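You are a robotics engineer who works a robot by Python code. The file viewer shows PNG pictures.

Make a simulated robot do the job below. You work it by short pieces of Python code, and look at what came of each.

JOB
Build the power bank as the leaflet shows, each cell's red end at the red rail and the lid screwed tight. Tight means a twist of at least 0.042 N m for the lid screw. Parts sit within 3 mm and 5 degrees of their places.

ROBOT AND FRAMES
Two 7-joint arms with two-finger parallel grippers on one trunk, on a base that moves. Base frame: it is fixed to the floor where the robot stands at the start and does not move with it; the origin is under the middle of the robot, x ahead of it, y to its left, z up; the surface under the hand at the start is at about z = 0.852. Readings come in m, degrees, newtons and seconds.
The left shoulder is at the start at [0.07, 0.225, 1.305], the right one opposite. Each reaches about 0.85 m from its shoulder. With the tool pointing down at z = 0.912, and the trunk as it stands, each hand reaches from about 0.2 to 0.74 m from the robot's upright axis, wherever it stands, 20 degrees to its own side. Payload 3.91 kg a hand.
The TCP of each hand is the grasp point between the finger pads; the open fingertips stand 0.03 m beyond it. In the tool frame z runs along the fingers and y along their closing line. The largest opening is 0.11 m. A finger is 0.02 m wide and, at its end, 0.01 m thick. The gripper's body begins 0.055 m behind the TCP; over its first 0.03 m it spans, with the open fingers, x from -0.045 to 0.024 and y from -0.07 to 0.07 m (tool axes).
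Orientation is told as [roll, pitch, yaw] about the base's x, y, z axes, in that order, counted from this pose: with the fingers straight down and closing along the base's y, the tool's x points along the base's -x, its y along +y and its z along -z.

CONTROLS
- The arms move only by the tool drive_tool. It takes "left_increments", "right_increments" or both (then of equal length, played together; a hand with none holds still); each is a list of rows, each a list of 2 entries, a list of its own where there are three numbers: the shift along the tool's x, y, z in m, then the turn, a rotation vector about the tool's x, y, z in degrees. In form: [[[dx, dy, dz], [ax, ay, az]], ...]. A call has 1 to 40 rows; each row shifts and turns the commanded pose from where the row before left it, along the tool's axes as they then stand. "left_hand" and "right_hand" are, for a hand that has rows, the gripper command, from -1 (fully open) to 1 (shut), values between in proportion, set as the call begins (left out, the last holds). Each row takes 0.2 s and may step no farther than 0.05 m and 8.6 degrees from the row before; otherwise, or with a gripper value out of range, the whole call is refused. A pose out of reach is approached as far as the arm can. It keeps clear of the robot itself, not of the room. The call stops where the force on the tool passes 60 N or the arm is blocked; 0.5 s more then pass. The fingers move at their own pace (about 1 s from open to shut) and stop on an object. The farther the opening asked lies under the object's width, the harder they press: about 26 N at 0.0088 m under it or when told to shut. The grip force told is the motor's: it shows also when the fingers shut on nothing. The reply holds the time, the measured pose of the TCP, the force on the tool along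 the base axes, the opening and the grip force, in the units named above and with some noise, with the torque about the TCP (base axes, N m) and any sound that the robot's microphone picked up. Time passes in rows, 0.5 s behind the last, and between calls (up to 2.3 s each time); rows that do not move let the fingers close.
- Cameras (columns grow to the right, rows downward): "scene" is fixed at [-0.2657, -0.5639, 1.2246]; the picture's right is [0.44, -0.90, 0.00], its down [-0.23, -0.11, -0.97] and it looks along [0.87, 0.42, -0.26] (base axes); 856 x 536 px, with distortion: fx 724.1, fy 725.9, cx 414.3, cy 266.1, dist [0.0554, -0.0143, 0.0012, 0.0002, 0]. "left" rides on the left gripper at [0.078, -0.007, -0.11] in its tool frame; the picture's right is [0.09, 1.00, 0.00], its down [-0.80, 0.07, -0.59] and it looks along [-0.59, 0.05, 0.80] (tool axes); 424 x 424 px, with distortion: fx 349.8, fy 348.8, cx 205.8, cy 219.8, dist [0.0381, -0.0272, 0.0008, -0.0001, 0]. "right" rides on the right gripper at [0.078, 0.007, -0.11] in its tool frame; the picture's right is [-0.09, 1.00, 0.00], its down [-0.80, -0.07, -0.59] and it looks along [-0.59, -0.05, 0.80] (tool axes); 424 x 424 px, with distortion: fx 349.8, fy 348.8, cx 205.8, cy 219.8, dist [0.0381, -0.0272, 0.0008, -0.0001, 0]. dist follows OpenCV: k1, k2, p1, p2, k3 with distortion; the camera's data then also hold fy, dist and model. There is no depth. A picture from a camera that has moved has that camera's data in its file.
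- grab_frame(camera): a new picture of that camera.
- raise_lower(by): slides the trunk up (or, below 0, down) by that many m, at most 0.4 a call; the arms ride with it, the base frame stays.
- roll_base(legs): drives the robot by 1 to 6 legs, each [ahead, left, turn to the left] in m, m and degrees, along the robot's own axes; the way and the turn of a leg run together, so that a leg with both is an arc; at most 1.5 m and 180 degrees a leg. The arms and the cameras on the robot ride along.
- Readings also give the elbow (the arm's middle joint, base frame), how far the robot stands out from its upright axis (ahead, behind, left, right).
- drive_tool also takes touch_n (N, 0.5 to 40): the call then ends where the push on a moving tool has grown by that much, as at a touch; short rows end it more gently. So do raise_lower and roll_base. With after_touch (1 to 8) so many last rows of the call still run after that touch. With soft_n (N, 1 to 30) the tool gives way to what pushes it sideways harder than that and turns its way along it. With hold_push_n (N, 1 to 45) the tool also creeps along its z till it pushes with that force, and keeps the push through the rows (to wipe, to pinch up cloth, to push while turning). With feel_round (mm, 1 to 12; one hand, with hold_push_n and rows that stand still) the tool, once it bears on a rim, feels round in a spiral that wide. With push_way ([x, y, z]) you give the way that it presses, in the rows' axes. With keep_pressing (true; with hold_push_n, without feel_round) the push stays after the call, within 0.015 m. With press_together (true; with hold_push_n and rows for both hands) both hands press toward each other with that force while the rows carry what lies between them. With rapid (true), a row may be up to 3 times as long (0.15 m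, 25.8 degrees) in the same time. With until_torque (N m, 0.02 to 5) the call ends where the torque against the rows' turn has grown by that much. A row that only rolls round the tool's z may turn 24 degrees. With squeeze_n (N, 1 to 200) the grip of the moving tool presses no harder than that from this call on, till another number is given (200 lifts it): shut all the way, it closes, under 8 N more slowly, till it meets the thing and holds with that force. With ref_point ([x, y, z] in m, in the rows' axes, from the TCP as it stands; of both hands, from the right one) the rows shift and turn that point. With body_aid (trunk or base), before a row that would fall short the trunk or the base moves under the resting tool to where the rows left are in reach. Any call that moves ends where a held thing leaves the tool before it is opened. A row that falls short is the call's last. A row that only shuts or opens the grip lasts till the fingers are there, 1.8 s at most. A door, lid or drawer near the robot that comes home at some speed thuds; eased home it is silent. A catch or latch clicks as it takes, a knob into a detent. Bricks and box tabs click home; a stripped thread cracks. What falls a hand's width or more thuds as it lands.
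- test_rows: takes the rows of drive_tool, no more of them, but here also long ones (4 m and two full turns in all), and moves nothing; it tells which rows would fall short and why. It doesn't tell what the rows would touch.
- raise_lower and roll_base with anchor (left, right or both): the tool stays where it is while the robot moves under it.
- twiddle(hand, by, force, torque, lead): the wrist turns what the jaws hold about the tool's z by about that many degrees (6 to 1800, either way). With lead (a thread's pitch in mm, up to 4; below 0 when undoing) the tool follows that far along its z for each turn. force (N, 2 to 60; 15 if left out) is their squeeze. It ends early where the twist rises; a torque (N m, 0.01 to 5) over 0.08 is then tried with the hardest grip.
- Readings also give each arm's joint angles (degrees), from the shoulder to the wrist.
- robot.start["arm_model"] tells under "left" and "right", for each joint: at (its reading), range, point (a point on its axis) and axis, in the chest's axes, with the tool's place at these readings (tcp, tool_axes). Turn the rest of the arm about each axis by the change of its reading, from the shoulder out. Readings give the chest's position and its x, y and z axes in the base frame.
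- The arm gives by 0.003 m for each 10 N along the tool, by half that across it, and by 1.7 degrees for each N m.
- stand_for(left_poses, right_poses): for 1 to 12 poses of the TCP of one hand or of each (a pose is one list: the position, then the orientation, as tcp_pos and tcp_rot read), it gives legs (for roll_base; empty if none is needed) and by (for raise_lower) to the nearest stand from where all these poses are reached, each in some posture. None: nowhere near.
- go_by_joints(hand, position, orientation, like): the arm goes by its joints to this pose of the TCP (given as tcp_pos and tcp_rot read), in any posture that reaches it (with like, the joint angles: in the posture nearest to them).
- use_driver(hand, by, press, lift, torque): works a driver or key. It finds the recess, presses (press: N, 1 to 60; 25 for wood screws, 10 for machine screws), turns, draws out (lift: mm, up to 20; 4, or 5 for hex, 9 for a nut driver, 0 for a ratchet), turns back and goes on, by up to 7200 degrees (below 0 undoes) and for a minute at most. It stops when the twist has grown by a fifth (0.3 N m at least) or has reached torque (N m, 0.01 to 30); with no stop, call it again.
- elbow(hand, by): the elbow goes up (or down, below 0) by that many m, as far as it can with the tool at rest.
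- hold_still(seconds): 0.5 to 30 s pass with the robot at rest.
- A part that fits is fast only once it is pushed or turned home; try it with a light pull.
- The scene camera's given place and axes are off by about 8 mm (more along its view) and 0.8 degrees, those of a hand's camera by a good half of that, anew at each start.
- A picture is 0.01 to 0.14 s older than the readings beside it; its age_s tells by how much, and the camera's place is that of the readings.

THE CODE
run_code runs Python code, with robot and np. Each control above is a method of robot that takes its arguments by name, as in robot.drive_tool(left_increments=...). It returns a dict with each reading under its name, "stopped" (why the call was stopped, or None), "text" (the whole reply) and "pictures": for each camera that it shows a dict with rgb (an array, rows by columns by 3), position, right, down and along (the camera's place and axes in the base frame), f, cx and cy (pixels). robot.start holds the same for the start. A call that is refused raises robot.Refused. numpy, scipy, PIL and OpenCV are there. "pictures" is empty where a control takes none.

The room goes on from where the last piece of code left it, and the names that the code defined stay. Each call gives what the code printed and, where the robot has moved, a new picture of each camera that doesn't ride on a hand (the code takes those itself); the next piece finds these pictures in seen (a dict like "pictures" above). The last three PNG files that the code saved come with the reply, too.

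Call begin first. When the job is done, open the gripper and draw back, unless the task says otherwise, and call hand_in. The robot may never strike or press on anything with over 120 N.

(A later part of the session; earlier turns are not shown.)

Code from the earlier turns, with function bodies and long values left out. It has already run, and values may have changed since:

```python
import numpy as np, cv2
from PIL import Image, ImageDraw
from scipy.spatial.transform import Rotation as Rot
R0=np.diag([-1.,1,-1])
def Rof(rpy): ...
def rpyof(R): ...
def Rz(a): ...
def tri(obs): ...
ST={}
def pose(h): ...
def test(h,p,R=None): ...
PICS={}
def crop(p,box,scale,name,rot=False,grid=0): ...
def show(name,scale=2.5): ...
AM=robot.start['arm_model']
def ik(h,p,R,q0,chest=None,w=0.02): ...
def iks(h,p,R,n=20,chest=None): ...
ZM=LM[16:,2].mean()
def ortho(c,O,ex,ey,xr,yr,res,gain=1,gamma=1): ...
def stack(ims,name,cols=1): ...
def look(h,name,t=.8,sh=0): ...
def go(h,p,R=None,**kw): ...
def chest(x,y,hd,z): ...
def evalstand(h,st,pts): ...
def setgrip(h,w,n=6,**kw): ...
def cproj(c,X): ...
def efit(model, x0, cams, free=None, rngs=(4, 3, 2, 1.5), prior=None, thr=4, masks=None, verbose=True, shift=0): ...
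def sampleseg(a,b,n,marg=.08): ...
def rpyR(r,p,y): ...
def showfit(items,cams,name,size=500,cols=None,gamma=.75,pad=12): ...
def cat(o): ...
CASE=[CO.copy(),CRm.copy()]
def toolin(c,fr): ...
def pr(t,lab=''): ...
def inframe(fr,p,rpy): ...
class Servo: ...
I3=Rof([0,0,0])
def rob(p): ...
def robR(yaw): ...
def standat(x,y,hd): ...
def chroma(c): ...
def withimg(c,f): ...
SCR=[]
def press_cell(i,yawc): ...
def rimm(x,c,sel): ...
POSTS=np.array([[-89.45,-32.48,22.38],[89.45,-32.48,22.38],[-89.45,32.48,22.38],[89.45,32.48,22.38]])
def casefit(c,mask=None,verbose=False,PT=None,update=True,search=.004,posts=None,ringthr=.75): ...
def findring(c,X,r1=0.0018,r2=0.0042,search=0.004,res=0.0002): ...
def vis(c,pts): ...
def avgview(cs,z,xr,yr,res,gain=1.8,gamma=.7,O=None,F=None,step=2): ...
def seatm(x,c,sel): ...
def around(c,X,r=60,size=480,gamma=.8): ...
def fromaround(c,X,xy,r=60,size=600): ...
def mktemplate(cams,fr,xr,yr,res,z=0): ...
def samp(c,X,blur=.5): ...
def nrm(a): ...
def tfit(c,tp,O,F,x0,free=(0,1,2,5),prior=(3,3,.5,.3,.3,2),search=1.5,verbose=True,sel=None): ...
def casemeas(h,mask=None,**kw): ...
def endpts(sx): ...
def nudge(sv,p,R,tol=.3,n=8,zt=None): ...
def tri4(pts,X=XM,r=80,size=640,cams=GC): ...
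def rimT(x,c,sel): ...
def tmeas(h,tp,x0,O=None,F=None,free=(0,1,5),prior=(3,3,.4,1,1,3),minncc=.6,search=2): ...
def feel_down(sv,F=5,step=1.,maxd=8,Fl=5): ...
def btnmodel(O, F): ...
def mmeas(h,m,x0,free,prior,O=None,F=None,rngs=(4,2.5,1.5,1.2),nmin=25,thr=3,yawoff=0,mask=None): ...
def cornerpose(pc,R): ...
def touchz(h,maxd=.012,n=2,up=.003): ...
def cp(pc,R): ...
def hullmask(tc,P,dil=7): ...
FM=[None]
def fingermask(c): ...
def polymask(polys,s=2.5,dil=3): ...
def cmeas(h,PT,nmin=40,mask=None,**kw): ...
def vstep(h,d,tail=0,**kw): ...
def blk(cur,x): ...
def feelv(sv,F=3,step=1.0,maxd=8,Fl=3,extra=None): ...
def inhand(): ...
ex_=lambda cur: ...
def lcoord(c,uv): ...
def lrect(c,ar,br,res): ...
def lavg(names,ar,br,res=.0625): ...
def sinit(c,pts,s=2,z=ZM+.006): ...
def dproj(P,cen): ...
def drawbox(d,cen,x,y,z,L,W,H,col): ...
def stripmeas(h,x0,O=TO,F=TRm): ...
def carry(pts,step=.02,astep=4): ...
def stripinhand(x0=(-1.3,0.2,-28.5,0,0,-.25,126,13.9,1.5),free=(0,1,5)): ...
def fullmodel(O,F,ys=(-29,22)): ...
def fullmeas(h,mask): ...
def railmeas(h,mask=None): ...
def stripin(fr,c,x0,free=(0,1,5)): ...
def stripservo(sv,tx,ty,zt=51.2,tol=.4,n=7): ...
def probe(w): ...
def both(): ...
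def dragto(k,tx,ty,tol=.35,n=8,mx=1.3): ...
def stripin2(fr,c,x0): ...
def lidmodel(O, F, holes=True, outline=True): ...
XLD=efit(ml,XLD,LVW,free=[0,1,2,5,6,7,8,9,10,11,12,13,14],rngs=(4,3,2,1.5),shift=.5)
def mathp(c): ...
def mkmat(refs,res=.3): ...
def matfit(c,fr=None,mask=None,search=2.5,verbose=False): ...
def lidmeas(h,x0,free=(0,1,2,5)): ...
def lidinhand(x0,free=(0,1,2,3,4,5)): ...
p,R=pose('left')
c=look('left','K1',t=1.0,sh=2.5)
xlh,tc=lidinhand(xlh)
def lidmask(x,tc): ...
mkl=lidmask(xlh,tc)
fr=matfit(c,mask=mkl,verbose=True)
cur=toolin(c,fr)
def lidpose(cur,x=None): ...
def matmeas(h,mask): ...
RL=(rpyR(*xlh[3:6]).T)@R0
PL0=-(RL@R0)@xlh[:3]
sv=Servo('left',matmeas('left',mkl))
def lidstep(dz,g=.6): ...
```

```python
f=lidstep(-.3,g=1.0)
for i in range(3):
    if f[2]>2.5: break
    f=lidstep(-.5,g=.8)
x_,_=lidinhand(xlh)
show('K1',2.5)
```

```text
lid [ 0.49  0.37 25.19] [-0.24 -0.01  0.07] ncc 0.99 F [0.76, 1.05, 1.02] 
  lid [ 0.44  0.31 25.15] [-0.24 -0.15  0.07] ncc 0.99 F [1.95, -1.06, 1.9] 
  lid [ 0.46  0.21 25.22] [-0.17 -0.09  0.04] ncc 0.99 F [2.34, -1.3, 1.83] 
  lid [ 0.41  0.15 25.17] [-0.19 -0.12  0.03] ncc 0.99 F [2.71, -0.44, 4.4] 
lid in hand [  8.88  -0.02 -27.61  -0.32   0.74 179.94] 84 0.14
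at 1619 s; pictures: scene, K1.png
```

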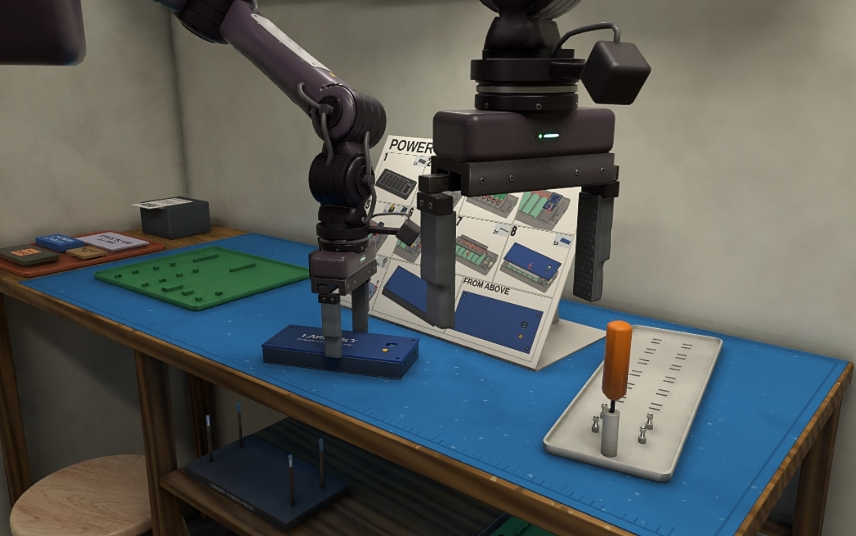

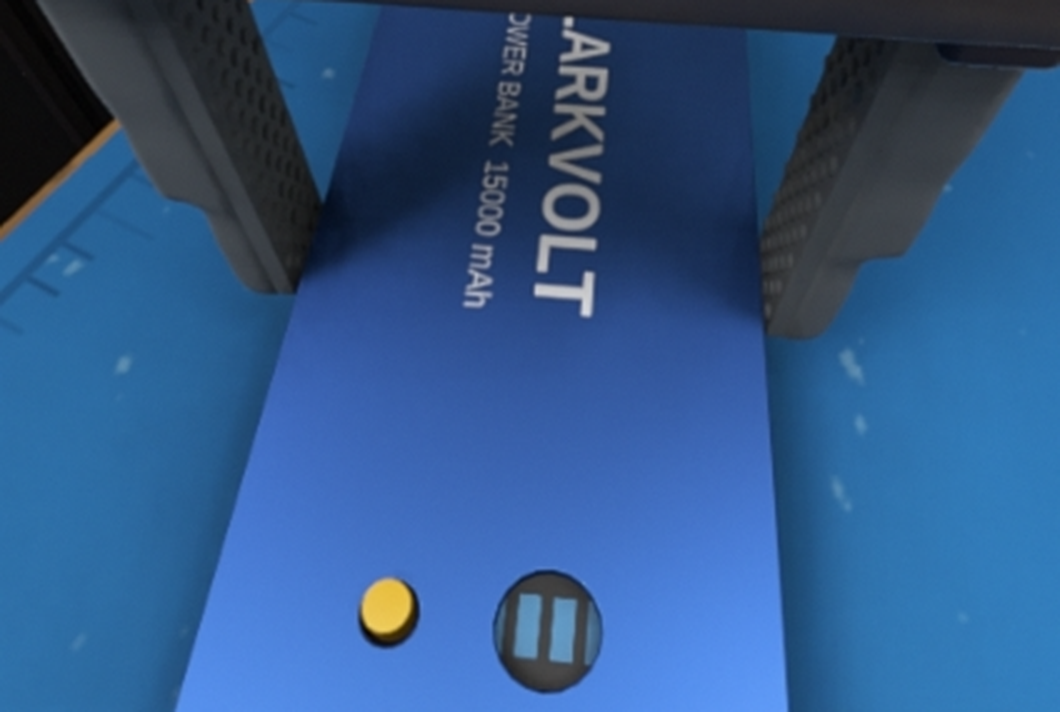

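```python
vstep('left',[.45,-.1,.8]);sv.cur=sv.meas();print()
if np.hypot(*ST['left_mean force'][:2])>1.2:
    f=np.array(ST['left_mean force']);vstep('left',[f[0]*.15,f[1]*.15,max(0,f[2])*.3]);sv.cur=sv.meas();print()
setgrip('left',0.10,n=6)
vstep('left',[0,0,5]);vstep('left',[0,0,30]);setgrip('left',0.11,n=2,quiet=True)
LH=[]
for p_,y_ in(([42,0,75],180),([-42,0,75],0)):
    if y_==0:
        go('left',*inframe(CASE,[0,0,100],[0,0,-90]),quiet=True)
    go('left',*inframe(CASE,p_,[0,0,y_]),quiet=True,step=.02)
    c=look('left',f'LH{len(LH)}',t=1.0);LH.append(c)
stack([Image.fromarray(c['rgb']).crop((0,0,424,290)).resize((848,580),Image.LANCZOS).rotate(180) for c in LH],'a',2)
```

```text
lid [ 0.35  0.1  25.16] [-0.19 -0.13  0.04] ncc 0.99 F [2.31, -1.27, 2.04] 
  lid [ 0.29  0.05 25.17] [-0.19 -0.17  0.03] ncc 0.99 F [2.2, -1.34, 2.0] 
left p=[ 0.4898 -0.0951  0.9036] rot=[0.2, 0.3, 98.4] F=[-0.4, 0.1, 0.7] T=[-0.01, 0.0, -0.02] open=0.1005 gf=0.0 j=[71.9, 25.1, -112.5, 86.7, -58.3, -14.5, -74.7]
at 1634 s; pictures: scene, a.png
```

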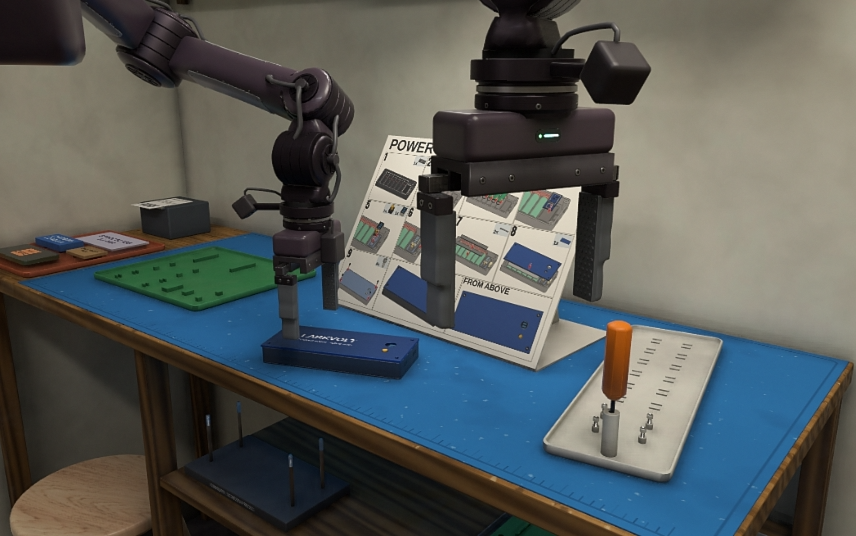

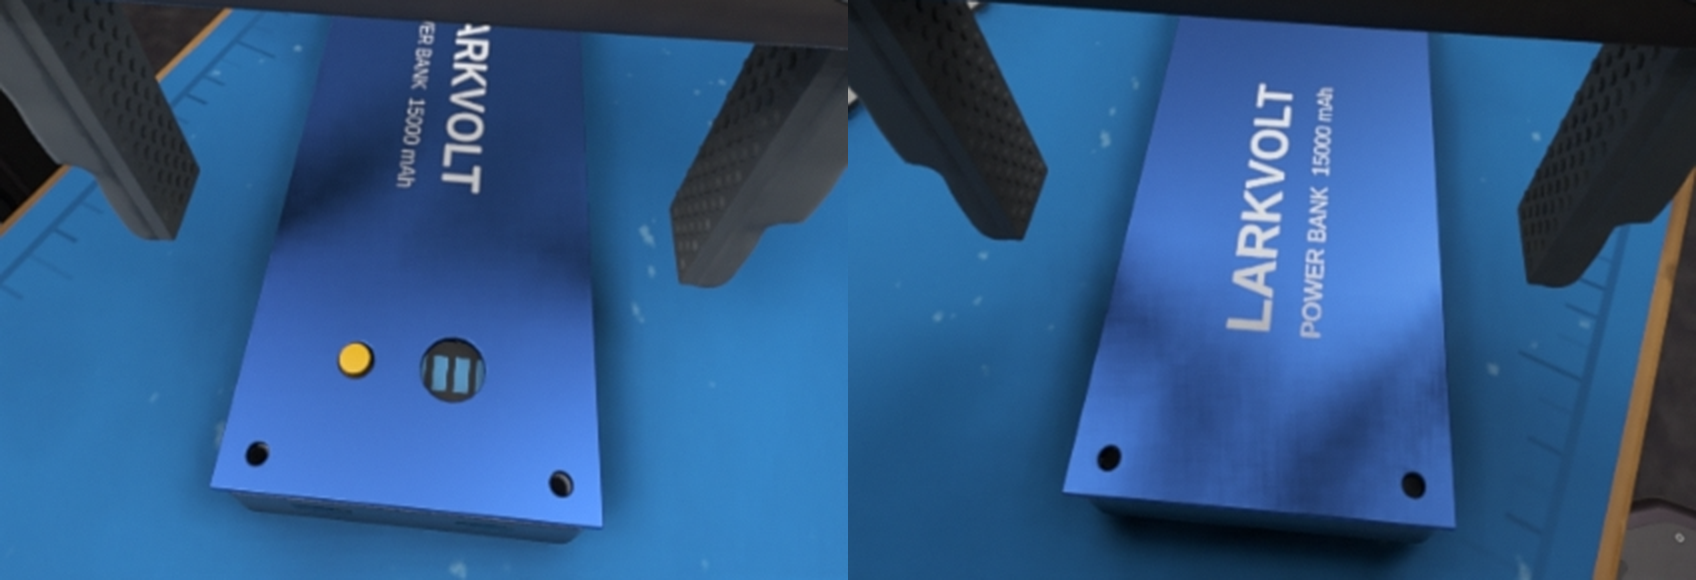

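```python
ims=[]
for c,sx in zip(LH,(1,-1)):
    fr=matfit(c,verbose=True,mask=None);x0=XLD.copy();x0[:6]=[0,0,24.9,0,0,0]
    x=efit(lidmodel(*fr),x0,[c],free=[0,1,2,5],rngs=(3,2,1.5,1.2),prior=[2,2,.5,1,1,1]+[1]*9)
    for sy in(1,-1):
        im=ortho(c,fr[0]+fr[1]@np.array([0,0,.0224]),fr[1][:,0],fr[1][:,1],(sx*89.45-5,sx*89.45+5),(sy*32.48-5,sy*32.48+5),.025,gain=2,gamma=.6)
        I=im if isinstance(im,Image.Image) else Image.fromarray(im);d=ImageDraw.Draw(I);d.ellipse([200-78,200-78,200+78,200+78],outline=(255,255,0));ims.append(I)
stack(ims,'a',4)
```

```text
mat [ 0.44 -0.34 -0.38  0.   -0.    0.06] n 1622 ncc 1.0
efit [ -0.64  -0.11  24.74   0.     0.     0.16 193.8   81.8   67.46   7.99   7.39  67.48 -14.54   4.04   2.35] n 146 med px 0.19
Traceback (most recent call last):
  File "code179", line 7, in <module>
    I=im if isinstance(im,Image.Image) else Image.fromarray(im);d=ImageDraw.Draw(I);d.ellipse([200-78,200-78,200+78,200+78],outline=(255,255,0));ims.append(I)
                                            ~~~~~~~~~~~~~~~^^^^
TypeError: Cannot handle this data type: (1, 1, 3), <f8
at 1634 s; pictures: none, as the robot has not moved
```

```python
def orth2(c,fr,z,xr,yr,res,gain=2,gamma=.6):
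    gx=np.arange(xr[0],xr[1],res)+res/2;gy=np.arange(yr[1],yr[0],-res)-res/2;G=np.stack(np.meshgrid(gx,gy),-1);P=np.c_[G.reshape(-1,2),np.full(G.size//2,z)]
    uv=cproj(c,fr[0]+P@fr[1].T/1000).reshape(G.shape).astype(np.float32)
    im=cv2.remap(c['rgb'].astype(np.float32),uv[...,0],uv[...,1],cv2.INTER_CUBIC)
    return Image.fromarray(np.clip(255*(np.maximum(im,0)/255*gain)**gamma,0,255).astype(np.uint8))
ims=[]
for c,sx in zip(LH,(1,-1)):
    fr=matfit(c,verbose=True,mask=None);x0=XLD.copy();x0[:6]=[0,0,24.9,0,0,0]
    x=efit(lidmodel(*fr),x0,[c],free=[0,1,2,5],rngs=(3,2,1.5,1.2),prior=[2,2,.5,1,1,1]+[1]*9)
    for sy in(1,-1):
        I=orth2(c,fr,22.4,(sx*89.45-5,sx*89.45+5),(sy*32.48-5,sy*32.48+5),.025);d=ImageDraw.Draw(I);d.ellipse([200-78,200-78,200+78,200+78],outline=(255,255,0));ims.append(I)
stack(ims,'a',4)
```

```text
mat [ 0.44 -0.34 -0.38  0.   -0.    0.06] n 1622 ncc 1.0
efit [ -0.64  -0.11  24.74   0.     0.     0.16 193.8   81.8   67.46   7.99   7.39  67.48 -14.54   4.04   2.35] n 146 med px 0.19
mat [ 0.07 -0.43  0.05 -0.    0.01  0.03] n 2001 ncc 0.97
efit [  0.03   0.03  24.61   0.     0.     0.08 193.8   81.8   67.46   7.99   7.39  67.48 -14.54   4.04   2.35] n 109 med px 0.08
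at 1634 s; pictures: a.png
```

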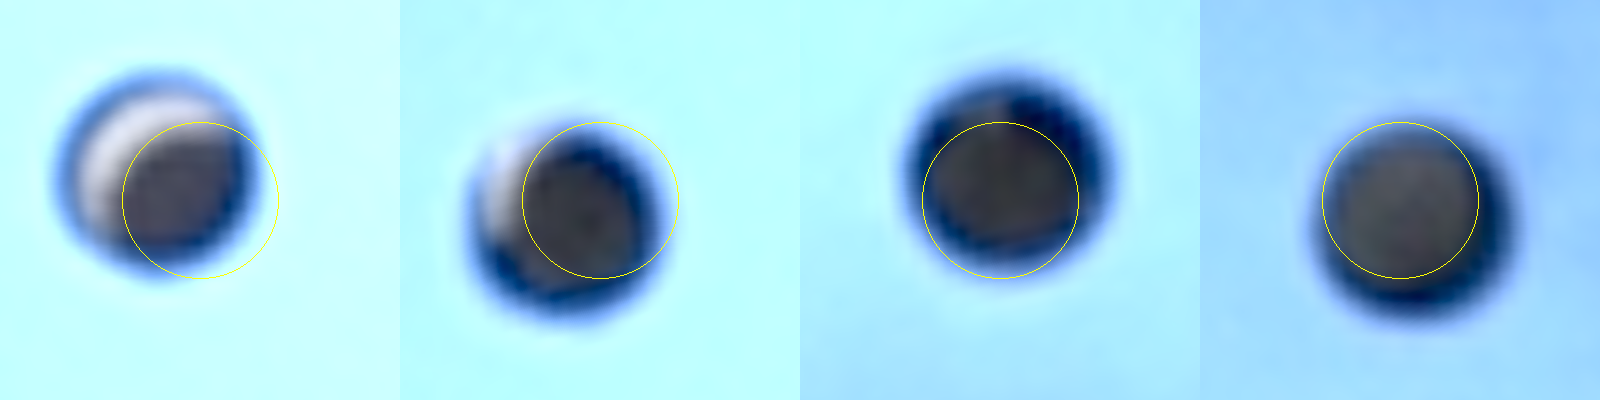

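```python
stack([Image.fromarray(PICS[n_]['rgb']).crop((0,0,424,290)).resize((848,580),Image.LANCZOS).rotate(180) for n_ in ['L9','L10','L11','L1']],'a',2)
p,R=pose('left')
go('left',[p[0],p[1],1.0],R,quiet=True)
print(test('left',rob([.42,.15,1.15]),robR(-60)))
go('left',rob([.42,.15,1.15]),robR(-60))
print(test('right',rob([.38,-.2,1.12]),robR(90)))
go('right',rob([.38,-.2,1.12]),robR(90))
```

```text
every row is in reach
left p=[ 0.5208 -0.0557  1.1492] rot=[-0.2, 0.1, -96.1] F=[0.5, 0.1, 0.5] T=[0.0, -0.01, 0.0] open=0.1102 gf=0.1 j=[108.3, 40.3, -110.5, 114.7, -76.5, 9.3, 103.0]
every row is in reach
right p=[ 0.2802 -0.313   1.1183] rot=[0.2, 0.0, 53.9] F=[0.3, 0.2, 0.3] T=[-0.01, 0.0, 0.0] open=0.1094 gf=0.1 j=[107.7, 51.4, -116.6, 124.5, -73.5, 1.9, 70.8]
at 1638 s; pictures: scene, a.png
```

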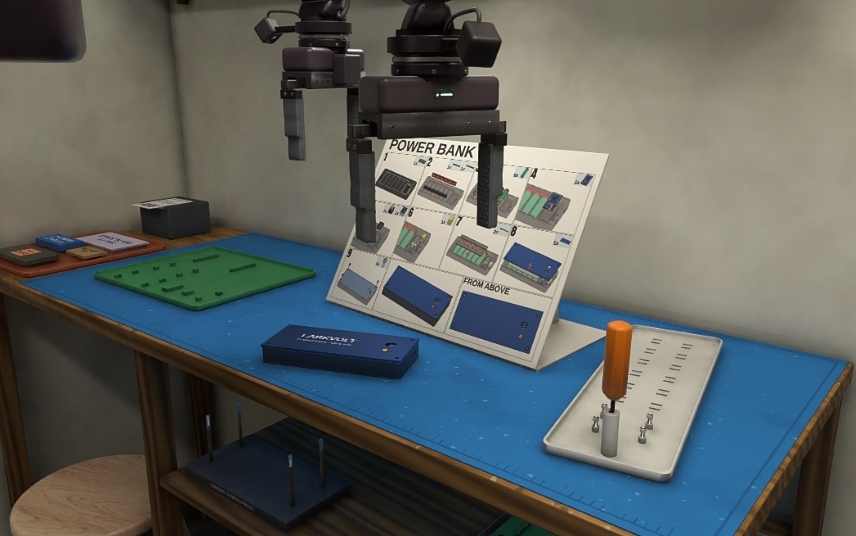

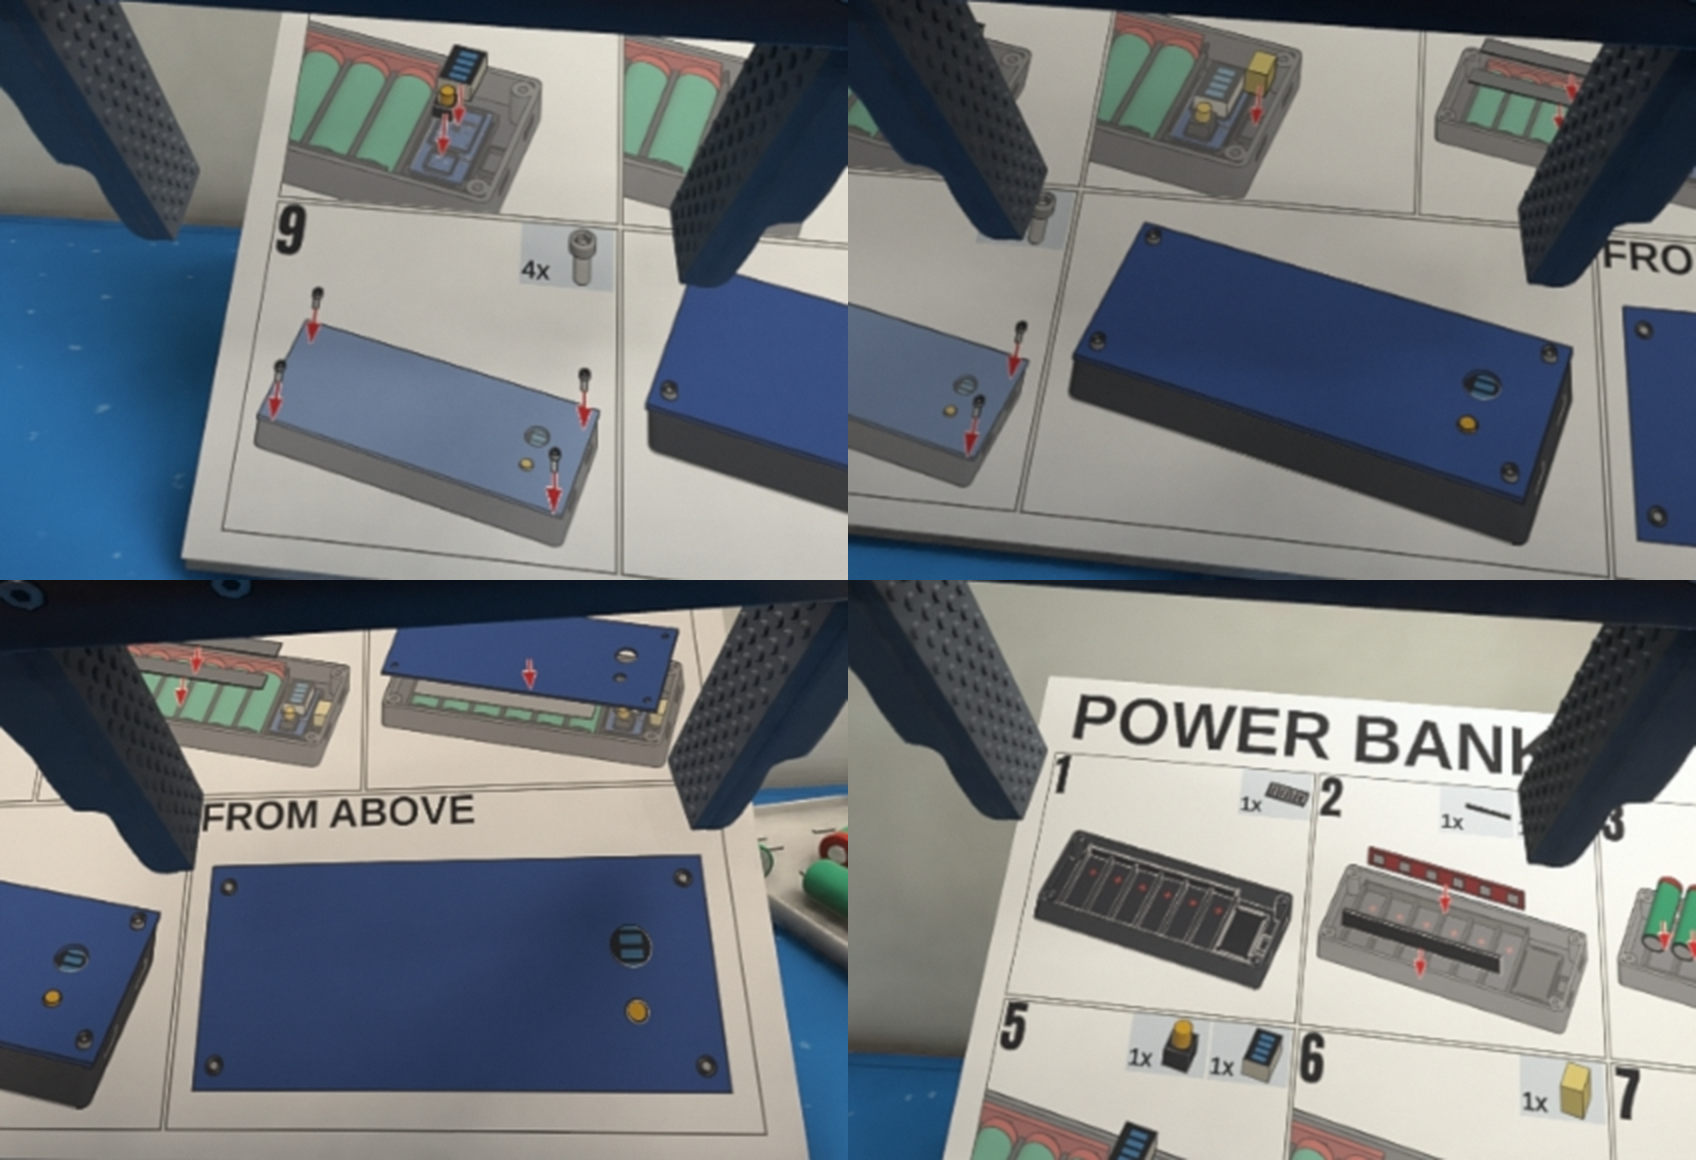

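```python
print(AM['left'] if False else [ (j['range']) for j in robot.start['arm_model']['left']['joints']] if 'joints' in robot.start['arm_model']['left'] else robot.start['arm_model']['left'].keys())
corn=[CASE[0]+CASE[1]@p_/1000 for p_ in POSTS]
print(np.round(corn,3))
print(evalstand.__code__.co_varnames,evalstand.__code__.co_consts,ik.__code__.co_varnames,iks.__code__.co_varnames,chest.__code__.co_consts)
for yl in(-60,-120):
    Lp=[[.392,-.458,.97,0,0,yl],[.392,-.458,1.04,0,0,yl]]+[[c_[0],c_[1],1.0,0,0,yl] for c_ in corn]
    Rp=[[*s_[:2],.896,0,0,90] for s_ in SCR]+[[c_[0],c_[1],.915,0,0,90] for c_ in corn]
    print(robot.stand_for(left_poses=Lp,right_poses=Rp)['text'])
print(ST['robot x, y, heading'],ST['chest position'])
```

```text
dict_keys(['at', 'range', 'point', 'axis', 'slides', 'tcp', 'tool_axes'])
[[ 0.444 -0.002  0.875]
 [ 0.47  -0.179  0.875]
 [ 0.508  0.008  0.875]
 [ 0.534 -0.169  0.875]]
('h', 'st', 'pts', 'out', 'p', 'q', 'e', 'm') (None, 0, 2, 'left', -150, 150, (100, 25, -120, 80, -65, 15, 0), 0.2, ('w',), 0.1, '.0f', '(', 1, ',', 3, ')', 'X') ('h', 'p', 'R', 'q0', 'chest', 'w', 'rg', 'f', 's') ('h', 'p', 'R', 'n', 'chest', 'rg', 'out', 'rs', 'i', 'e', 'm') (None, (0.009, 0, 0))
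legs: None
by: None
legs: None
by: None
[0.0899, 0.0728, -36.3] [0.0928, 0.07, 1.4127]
at 1638 s; pictures: scene
```

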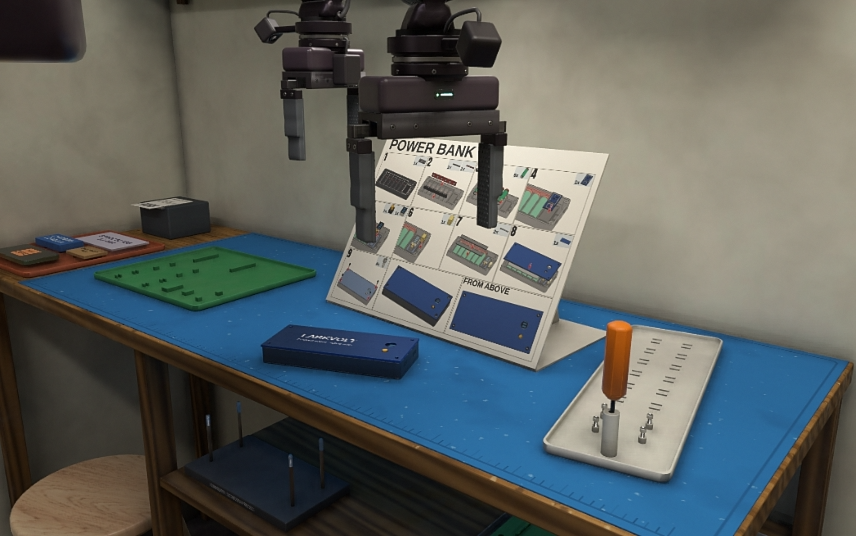

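```python
print(np.array(robot.start['arm_model']['left']['range']).tolist(),np.array(robot.start['arm_model']['right']['range']).tolist())
def best(h,st,p,yaws,z=1.41):
    ch=chest(*st,z);o=[]
    rg=np.array(robot.start['arm_model'][h]['range'],float)
    for y in yaws:
        bb=None
        for q0 in([80,50,-115,80,-60,0,0],[60,20,-100,70,-70,-15,0],[100,25,-120,100,-65,15,0]):
            for q7 in(-120,0,120):
                r=ik(h,np.array(p),Rof([0,0,y]),np.array(q0[:6]+[q7],float),ch)
                if bb is None or r[1]<bb[1]-1e-4: bb=r
        o.append((y,np.round(bb[0]).astype(int).tolist(),np.round(bb[1:],4).tolist() if len(bb)>2 else round(float(np.max(bb[1])),4)))
    return o
r=ik('left',np.array([.5,-.05,1.15]),Rof([0,0,-96]),np.array(ST['left_joint angles']),chest(.0899,.0728,-36.3,1.41));print(r)
for st in([.02,-.22,-10],[.02,-.22,-30],[0.0,-.33,-15]):
    print(st)
    for p_ in([.392,-.458,.97],[.392,-.458,1.04],[.444,0,1.0],[.534,-.169,1.0]):
        print('  ',p_,best('left',st,p_,[-130]))
```

```text
[[-66.0, 170.0], [-23.0, 147.0], [-147.0, 147.0], [2.0, 144.0], [-84.0, 84.0], [-115.0, 115.0], [-172.0, 172.0]] [[-66.0, 170.0], [-23.0, 147.0], [-147.0, 147.0], [2.0, 144.0], [-84.0, 84.0], [-115.0, 115.0], [-172.0, 172.0]]
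(array([ 114.3176,   38.2638, -117.6336,  120.0929,  -70.3224,   10.6636,  109.3202]), np.float64(0.0001008459175422328), np.float64(13.677562782602791))
[0.02, -0.22, -10]
   [0.392, -0.458, 0.97] [(-130, [61, -21, -86, 44, -80, -29, 31], [0.0001, 1.6192])]
   [0.392, -0.458, 1.04] [(-130, [83, -21, -105, 59, -76, 1, 51], [0.0001, 2.1271])]
   [0.444, 0, 1.0] [(-130, [77, 66, -104, 112, -67, -15, 14], [0.0, 16.7481])]
   [0.534, -0.169, 1.0] [(-130, [87, 28, -115, 86, -64, 0, 28], [0.0, 19.8788])]
[0.02, -0.22, -30]
   [0.392, -0.458, 0.97] [(-130, [81, 4, -114, 78, -65, -4, 65], [0.0, 19.2274])]
   [0.392, -0.458, 1.04] [(-130, [95, 4, -117, 88, -64, 6, 74], [0.0002, 20.0818])]
   [0.444, 0, 1.0] [(-130, [5, 102, -49, 125, -47, -12, 14], [0.0, 19.3604])]
   [0.534, -0.169, 1.0] [(-130, [80, 62, -106, 104, -67, -10, 30], [0.0, 17.3068])]
[0.0, -0.33, -15]
   [0.392, -0.458, 0.97] [(-130, [79, 6, -111, 84, -67, -8, 54], [0.0001, 17.0741])]
   [0.392, -0.458, 1.04] [(-130, [94, 5, -115, 94, -65, 3, 63], [0.0002, 18.7945])]
   [0.444, 0, 1.0] [(-130, [45, 87, -72, 107, -64, -10, -8], [0.0, 19.8161])]
   [0.534, -0.169, 1.0] [(-130, [84, 53, -109, 92, -66, -5, 14], [0.0, 18.1472])]
at 1638 s; pictures: none, as the robot has not moved
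```

```python
st=[.02,-.22,-30]
for p_ in([.392,-.458,.97],[.392,-.458,1.04]): print(p_,best('right',st,p_,[20,60,100,140]))
for p_ in([.43,-.484,.896],[.464,-.438,.896],[.444,0,.915],[.534,-.169,.915]): print(p_,best('left',st,p_,[-60,-130,-200,-260]))
standat(*st)
print(ST['robot x, y, heading'],ST['left_tcp_pos'],ST['right_tcp_pos'],ST['stands out'])
```

```text
[0.392, -0.458, 0.97] [(20, [81, 12, -112, 84, -65, -6, 113], [0.0, 18.9473]), (60, [82, 11, -114, 84, -64, -5, 74], [0.0, 20.1256]), (100, [82, 11, -114, 84, -64, -5, 34], [0.0, 20.286]), (140, [81, 12, -113, 84, -65, -6, -7], [0.0, 19.4232])]
[0.392, -0.458, 1.04] [(20, [94, 12, -116, 93, -65, 3, 121], [0.0, 19.3858]), (60, [96, 12, -118, 94, -63, 4, 82], [0.0, 20.7755]), (100, [96, 11, -118, 94, -63, 4, 42], [0.0, 21.0059]), (140, [95, 12, -117, 94, -64, 4, 2], [0.0001, 20.4586])]
[0.43, -0.484, 0.896] [(-60, [54, -1, -79, 46, -71, -32, 98], [0.0001, 13.3788]), (-130, [62, -2, -97, 48, -67, -16, 38], [0.0, 16.9836]), (-200, [62, -2, -97, 48, -67, -16, -32], [0.0, 16.9998]), (-260, [64, -2, -100, 49, -66, -14, -90], [0.0, 17.9821])]
[0.464, -0.438, 0.896] [(-60, [56, 9, -83, 55, -70, -27, 100], [0.0001, 13.6886]), (-130, [66, 7, -103, 58, -64, -12, 40], [0.0001, 19.8698]), (-200, [66, 7, -102, 58, -64, -12, -30], [0.0, 19.5153]), (-260, [66, 7, -104, 58, -64, -11, -89], [0.0, 20.1831])]
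[0.444, 0, 0.915] [(-60, [19, 87, -70, 112, -42, -19, 75], [0.0, 32.4294]), (-130, [20, 87, -71, 112, -42, -19, 5], [0.0, 32.4289]), (-200, [13, 87, -63, 112, -43, -19, -65], [0.0, 32.4692]), (-260, [21, 87, -71, 112, -42, -19, -125], [0.0, 32.4413])]
[0.534, -0.169, 0.915] [(-60, [47, 56, -77, 90, -66, -22, 86], [0.0001, 18.2299]), (-130, [50, 57, -81, 91, -64, -21, 17], [0.0001, 19.544]), (-200, [59, 57, -93, 91, -61, -17, -49], [0.0, 23.419]), (-260, [62, 57, -97, 92, -59, -16, -108], [0.0, 24.7128])]
[0.0231, -0.217, -30.1] None [0.4692, -0.298, 1.149] [0.2551, -0.5779, 1.1174]
[0.0231, -0.217, -30.1] [0.4692, -0.298, 1.149] [0.2551, -0.5779, 1.1174] [0.493, 0.265, 0.478, 0.522]
at 1641 s; pictures: scene
```

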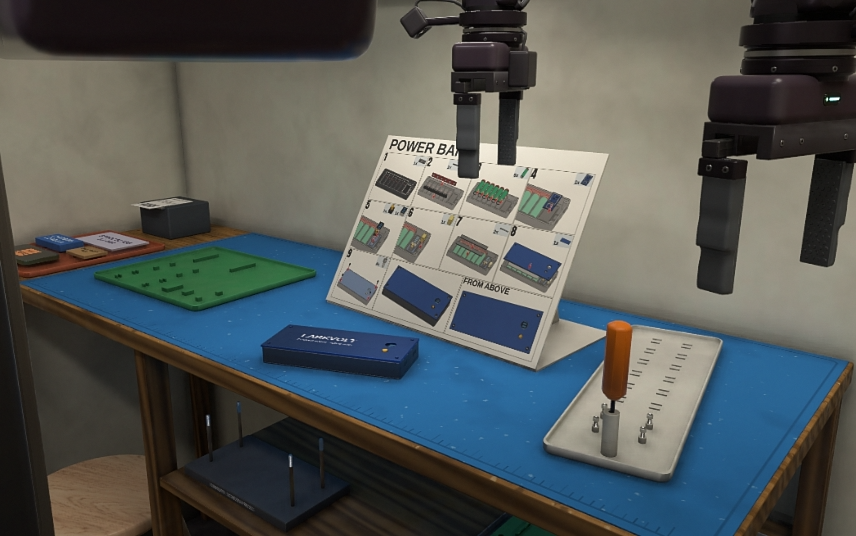

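```python
go('left',[0.46,-0.10,1.12],Rof([0,0,-120]),quiet=True)
XD=np.array([.392,-.458,.95]);DV=[]
for yaw in(30,110,190,250):
    R_=Rof([0,0,yaw]);p_=XD+R_@np.array([.04,-.007,0]);p_[2]=1.065
    print(test('right',p_,R_));go('right',p_,R_,quiet=True);DV.append(look('right',f'DV{len(DV)}',t=1))
stack([Image.fromarray(c['rgb']).crop((0,0,424,290)).resize((848,580),Image.LANCZOS).rotate(180) for c in DV],'a',2)
```

```text
every row is in reach
every row is in reach
every row is in reach
every row is in reach
at 1657 s; pictures: scene, a.png
```

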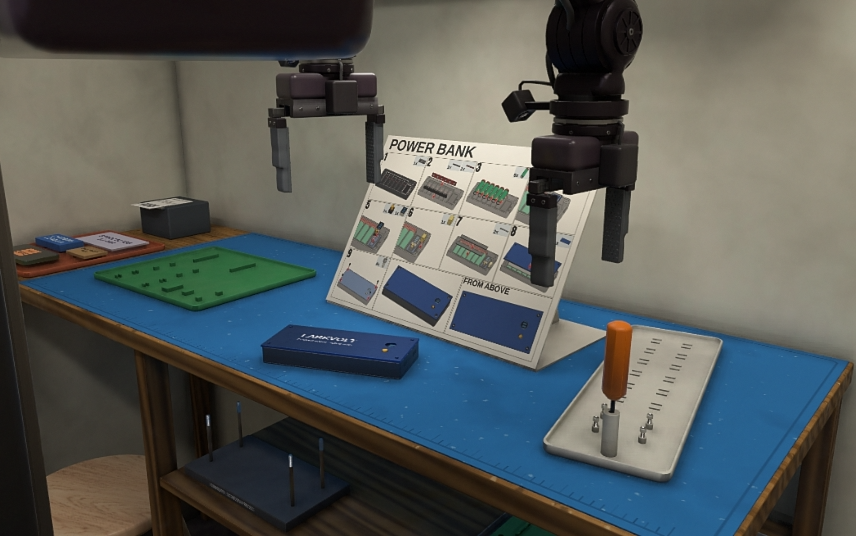

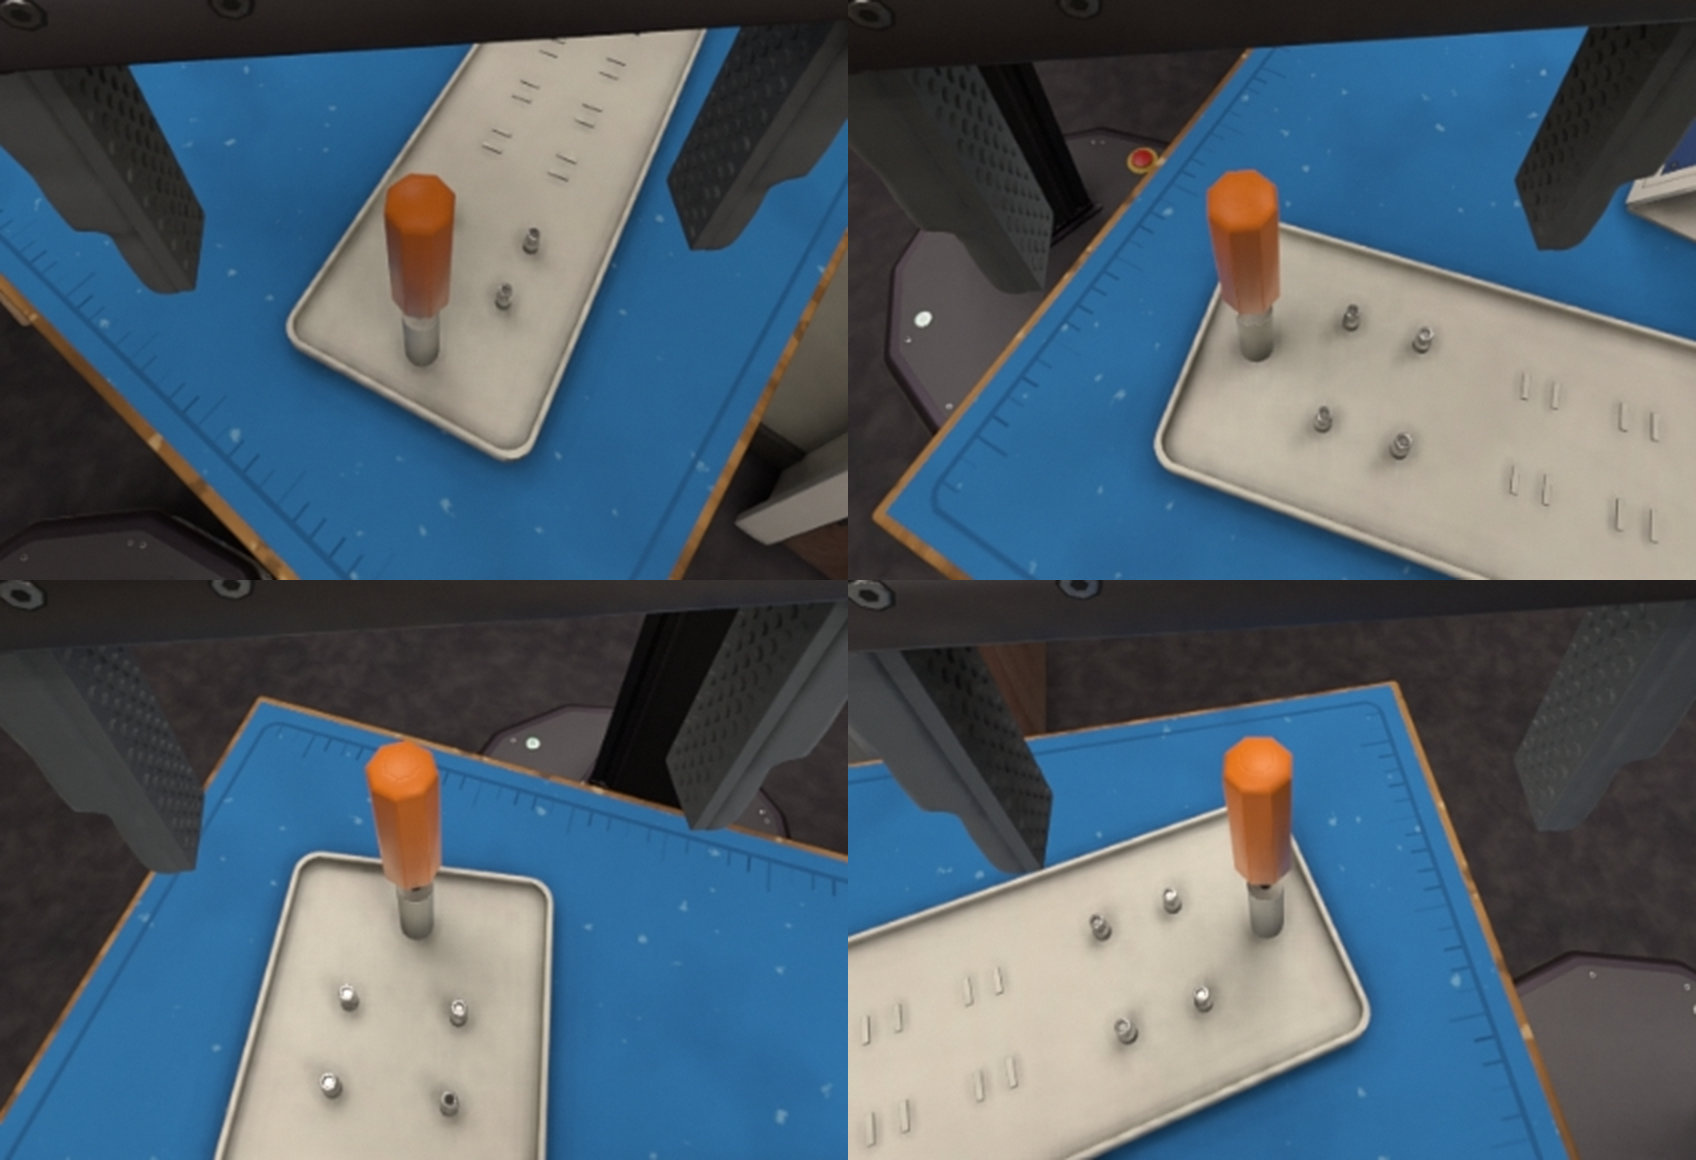

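```python
def zoomat(c,X,hw,hh,s,gamma=.8):
    u=cproj(c,X)[0];lo=np.round(u-[hw,hh]).astype(int)
    im=np.clip(255*(c['rgb']/255.)**gamma,0,255).astype(np.uint8)
    I=Image.fromarray(im).crop((*lo,*(lo+[2*hw,2*hh]))).resize((int(2*hw*s),int(2*hh*s)),Image.BICUBIC)
    zoomat.lo=lo
    return I.rotate(180) if 'cam' in c else I
ims=[];LOs=[]
for c in DV: ims.append(zoomat(c,[.392,-.458,.935],27,58,8));LOs.append(zoomat.lo)
stack(ims,'a',4)
fs=[robot.grab_frame(camera='scene')['pictures']['scene'] for _ in range(4)]
S_=dict(fs[0]);S_['rgb']=np.mean([f_['rgb'] for f_ in fs],0).astype(np.uint8);crop(S_,(575,310,675,470),7,'b',grid=10)
```

```text
at 1657 s; pictures: a.png, b.png
```

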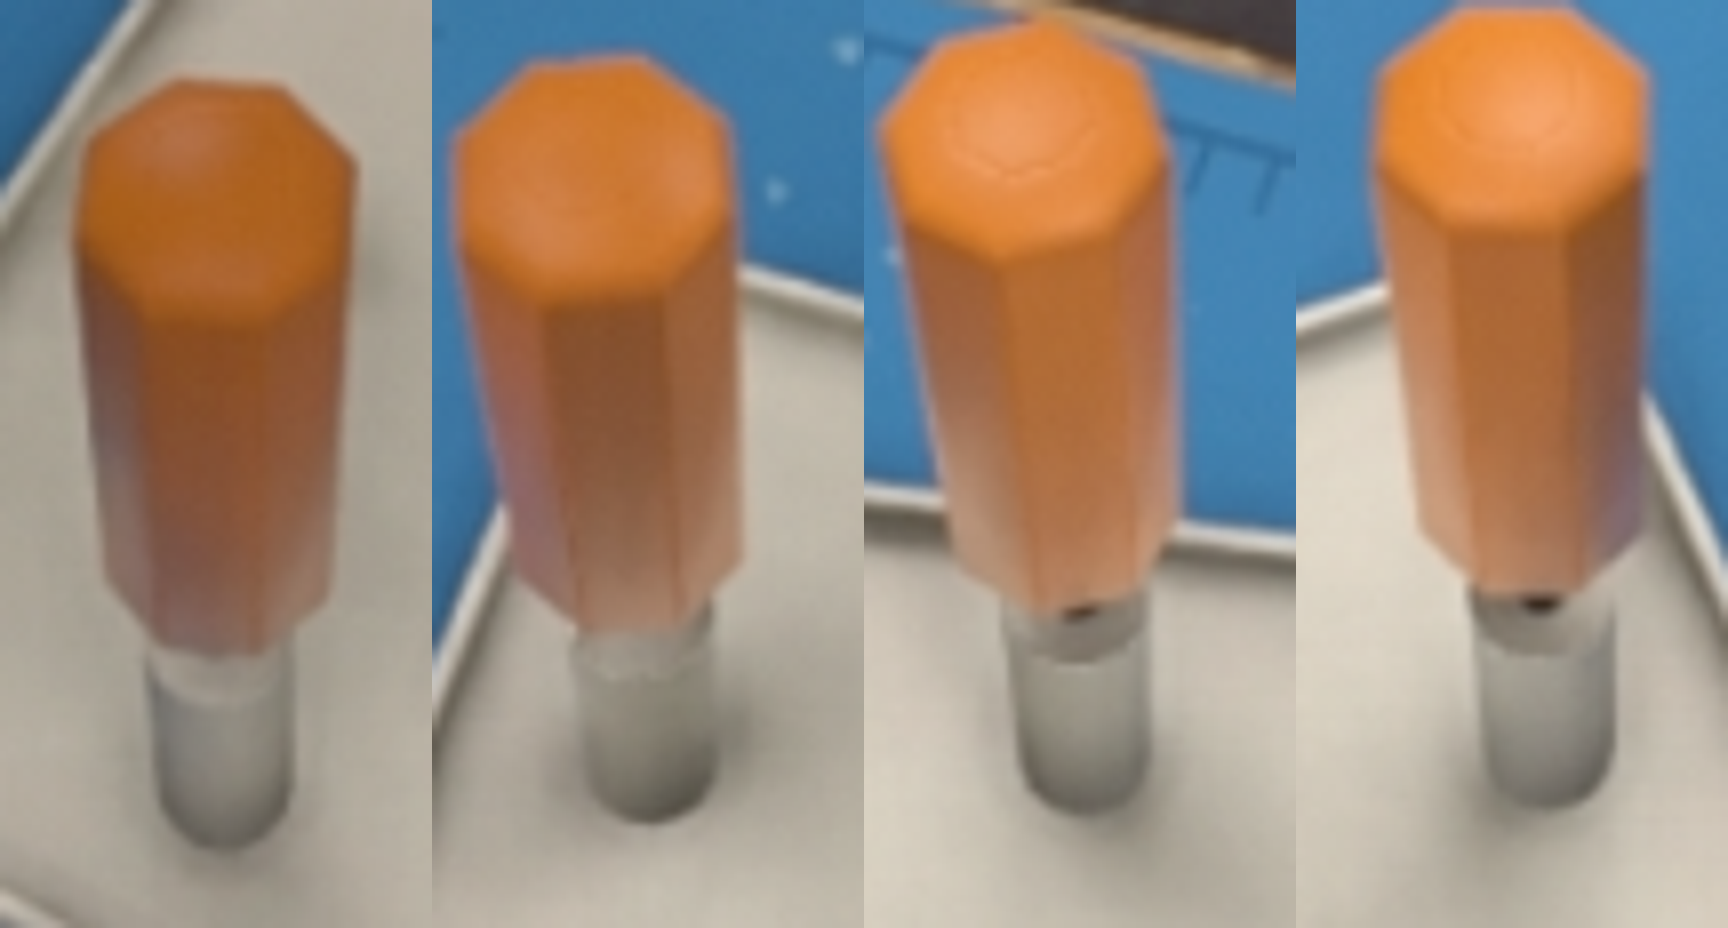

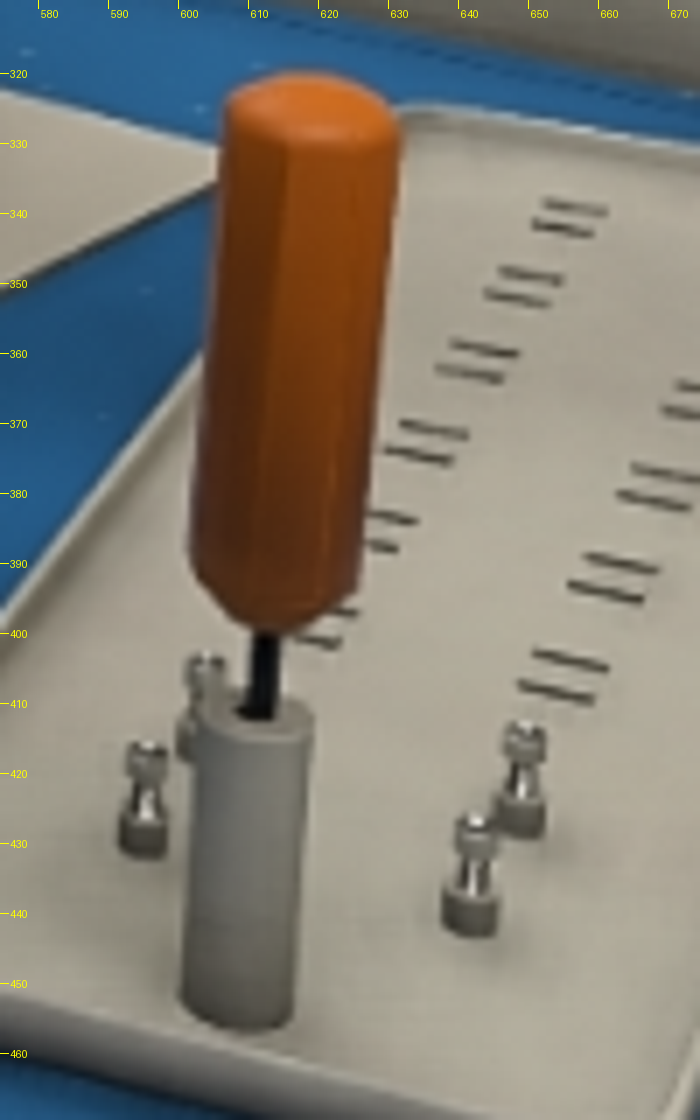

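```python
def octmodel(O,F,top=True,bot=True,inner=False,rng=(0.05,.95)):
    # x: centre of the top shoulder, roll,pitch,yaw (a flat faces +x), circumradius, length
    def m(x,c,sel):
        R=F@rpyR(*x[3:6]);cen=O+F@x[:3]/1000;v=R.T@(np.array(c['position'])-cen)*1000
        an=np.radians(22.5+45*np.arange(8));V=np.c_[x[6]*np.cos(an),x[6]*np.sin(an),np.zeros(8)]
        if sel is None:
            na=np.radians(45*np.arange(8));sel=(v[0]*np.cos(na)+v[1]*np.sin(na))>x[6]*np.cos(np.radians(22.5))  # face k lies between vertices k-1 and k
        o=[];dz=np.array([0,0,-x[7]])
        for k in range(8):
            a,b=sel[k],sel[(k+1)%8]
            if a!=b or (inner and a and b): o.append(sampleseg(V[k]+dz*rng[0],V[k]+dz*rng[1],24,0))
            if top and not sel[k]: o.append(sampleseg(V[k-1],V[k],5,.2))
            if bot and sel[k]: o.append(sampleseg(V[k-1]+dz,V[k]+dz,5,.2))
        P,T=cat(o);return cen+P@R.T/1000,T@R.T,sel
    return m
def unz(k,x,y): return LOs[k]+np.array([54-(x-432*k)/8,116-y/8])-.5
Xt,e_=tri([(DV[k],unz(k,*q)) for k,q in enumerate([(216,198),(594,178),(1026,138),(1512,118)])]);print(Xt,e_)
Xb,e_=tri([(DV[k],unz(k,*q)) for k,q in enumerate([(222,790),(650,765),(1085,755),(1548,752)])]);print(Xb,e_)
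mo=octmodel(np.zeros(3),I3)
res_=[]
for ph in(-15,0,15):
    x=efit(mo,[*(Xt*1000),0,0,ph,11.5,70],[withimg(c,chroma) if False else c for c in DV],rngs=(4,3,2,1.5),shift=.4,thr=8);res_.append((efit.med,x,efit.cams))
_,XDR,DVs=min(res_,key=lambda t:t[0])
showfit([(mo,XDR)],DVs,'a',size=800,cols=4)
```

```text
[ 0.3896 -0.4609  0.9887] [array([0.4, 0.3]), array([ 1. , -0.4]), array([-0.2,  0.3]), array([ 1. , -0.4])]
[ 0.3896 -0.4587  0.8524] [array([0. , 0.2]), array([ 0.2, -0.4]), array([-0.3,  0.2]), array([ 0.1, -0. ])]
efit [ 258.75 -449.25  583.39  -45.77   -1.08  193.01    1.16    1.73] n 128 med px 0.18 shift [[-0.0, 0.0, 0.0], [0.0, -0.0, 0.0], [0.48, 0.39, -0.2], [-0.48, -0.39, 0.2]]
efit [ 150.73 -435.04  339.24   -5.93 -154.73    8.68   -0.13  103.12] n 118 med px 0.09 shift [[-0.0, 0.0, -0.0], [-0.0, 0.0, 0.0], [0.12, 0.1, -0.05], [-0.12, -0.1, 0.05]]
efit [ 158.7  -439.    383.89   -1.06 -146.65    0.47   -0.13   84.31] n 118 med px 0.12 shift [[-0.0, 0.0, 0.0], [0.0, 0.0, -0.0], [0.25, -0.04, -0.11], [-0.26, 0.04, 0.09]]
at 1657 s; pictures: none, as the robot has not moved
```

```python
DO=np.array([.3896,-.4587,ZM])
mo=octmodel(DO,I3);res_=[]
for ph in(-20,-10,0,10,20):
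    x=efit(mo,[0,-2.2,136.6,1,0,ph,11,66],DV,rngs=(4,3,2,1.5),shift=.4,thr=8,prior=[1.5,1.5,2,1.5,1.5,10,1,6]);res_.append((efit.med,x,efit.cams))
_,XDR,DVs=min(res_,key=lambda t:t[0])
showfit([(mo,XDR)],DVs,'a',size=800,cols=4)
```

```text
efit [ -1.16   1.45 135.91  -0.17  -0.63 -25.64  10.92  58.87] n 56 med px 0.49 shift [[-0.17, 0.13, -0.01], [0.0, 0.0, -0.0], [0.09, -0.36, -0.02], [0.0, 0.0, 0.0]]
efit [ -0.63  -4.46 136.85   2.91  -1.2    5.     9.93  66.69] n 44 med px 0.46 shift [[-0.04, 0.15, 0.01], [-0.0, -0.0, 0.0], [0.0, -0.0, 0.0], [0.0, 0.0, 0.0]]
efit [ -4.25  -5.22 135.95   1.31  -7.05   2.58   6.81  59.23] n 54 med px 0.33 shift [[-0.25, 0.19, -0.03], [0.0, 0.0, 0.0], [0.0, 0.0, 0.0], [0.0, 0.0, 0.0]]
efit [ -2.65  -5.2  136.42   1.85  -3.24 -11.97   7.58  56.08] n 49 med px 0.38 shift [[-0.17, 0.19, -0.01], [0.0, 0.0, 0.0], [0.0, 0.0, 0.0], [0.0, 0.0, 0.0]]
efit [ -4.17  -5.01 135.86   0.59  -8.93  11.89   4.49  60.93] n 56 med px 0.22 shift [[-0.25, 0.18, -0.03], [0.0, 0.0, -0.0], [0.0, -0.0, 0.0], [0.0, 0.0, 0.0]]
at 1657 s; pictures: none, as the robot has not moved
```

```python
showfit([(mo,[0,-2.2,136.6,1,0,0,11,66])],DV,'a',size=600,cols=4)
Image.fromarray(np.hstack([fingermask(c).astype(np.uint8)*255 for c in DV])).save('b.png');print(FM[0] is None,[c['open'] for c in DV])
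```

```text
True [0.1094, 0.1094, 0.1094, 0.1094]
at 1657 s; pictures: b.png
```

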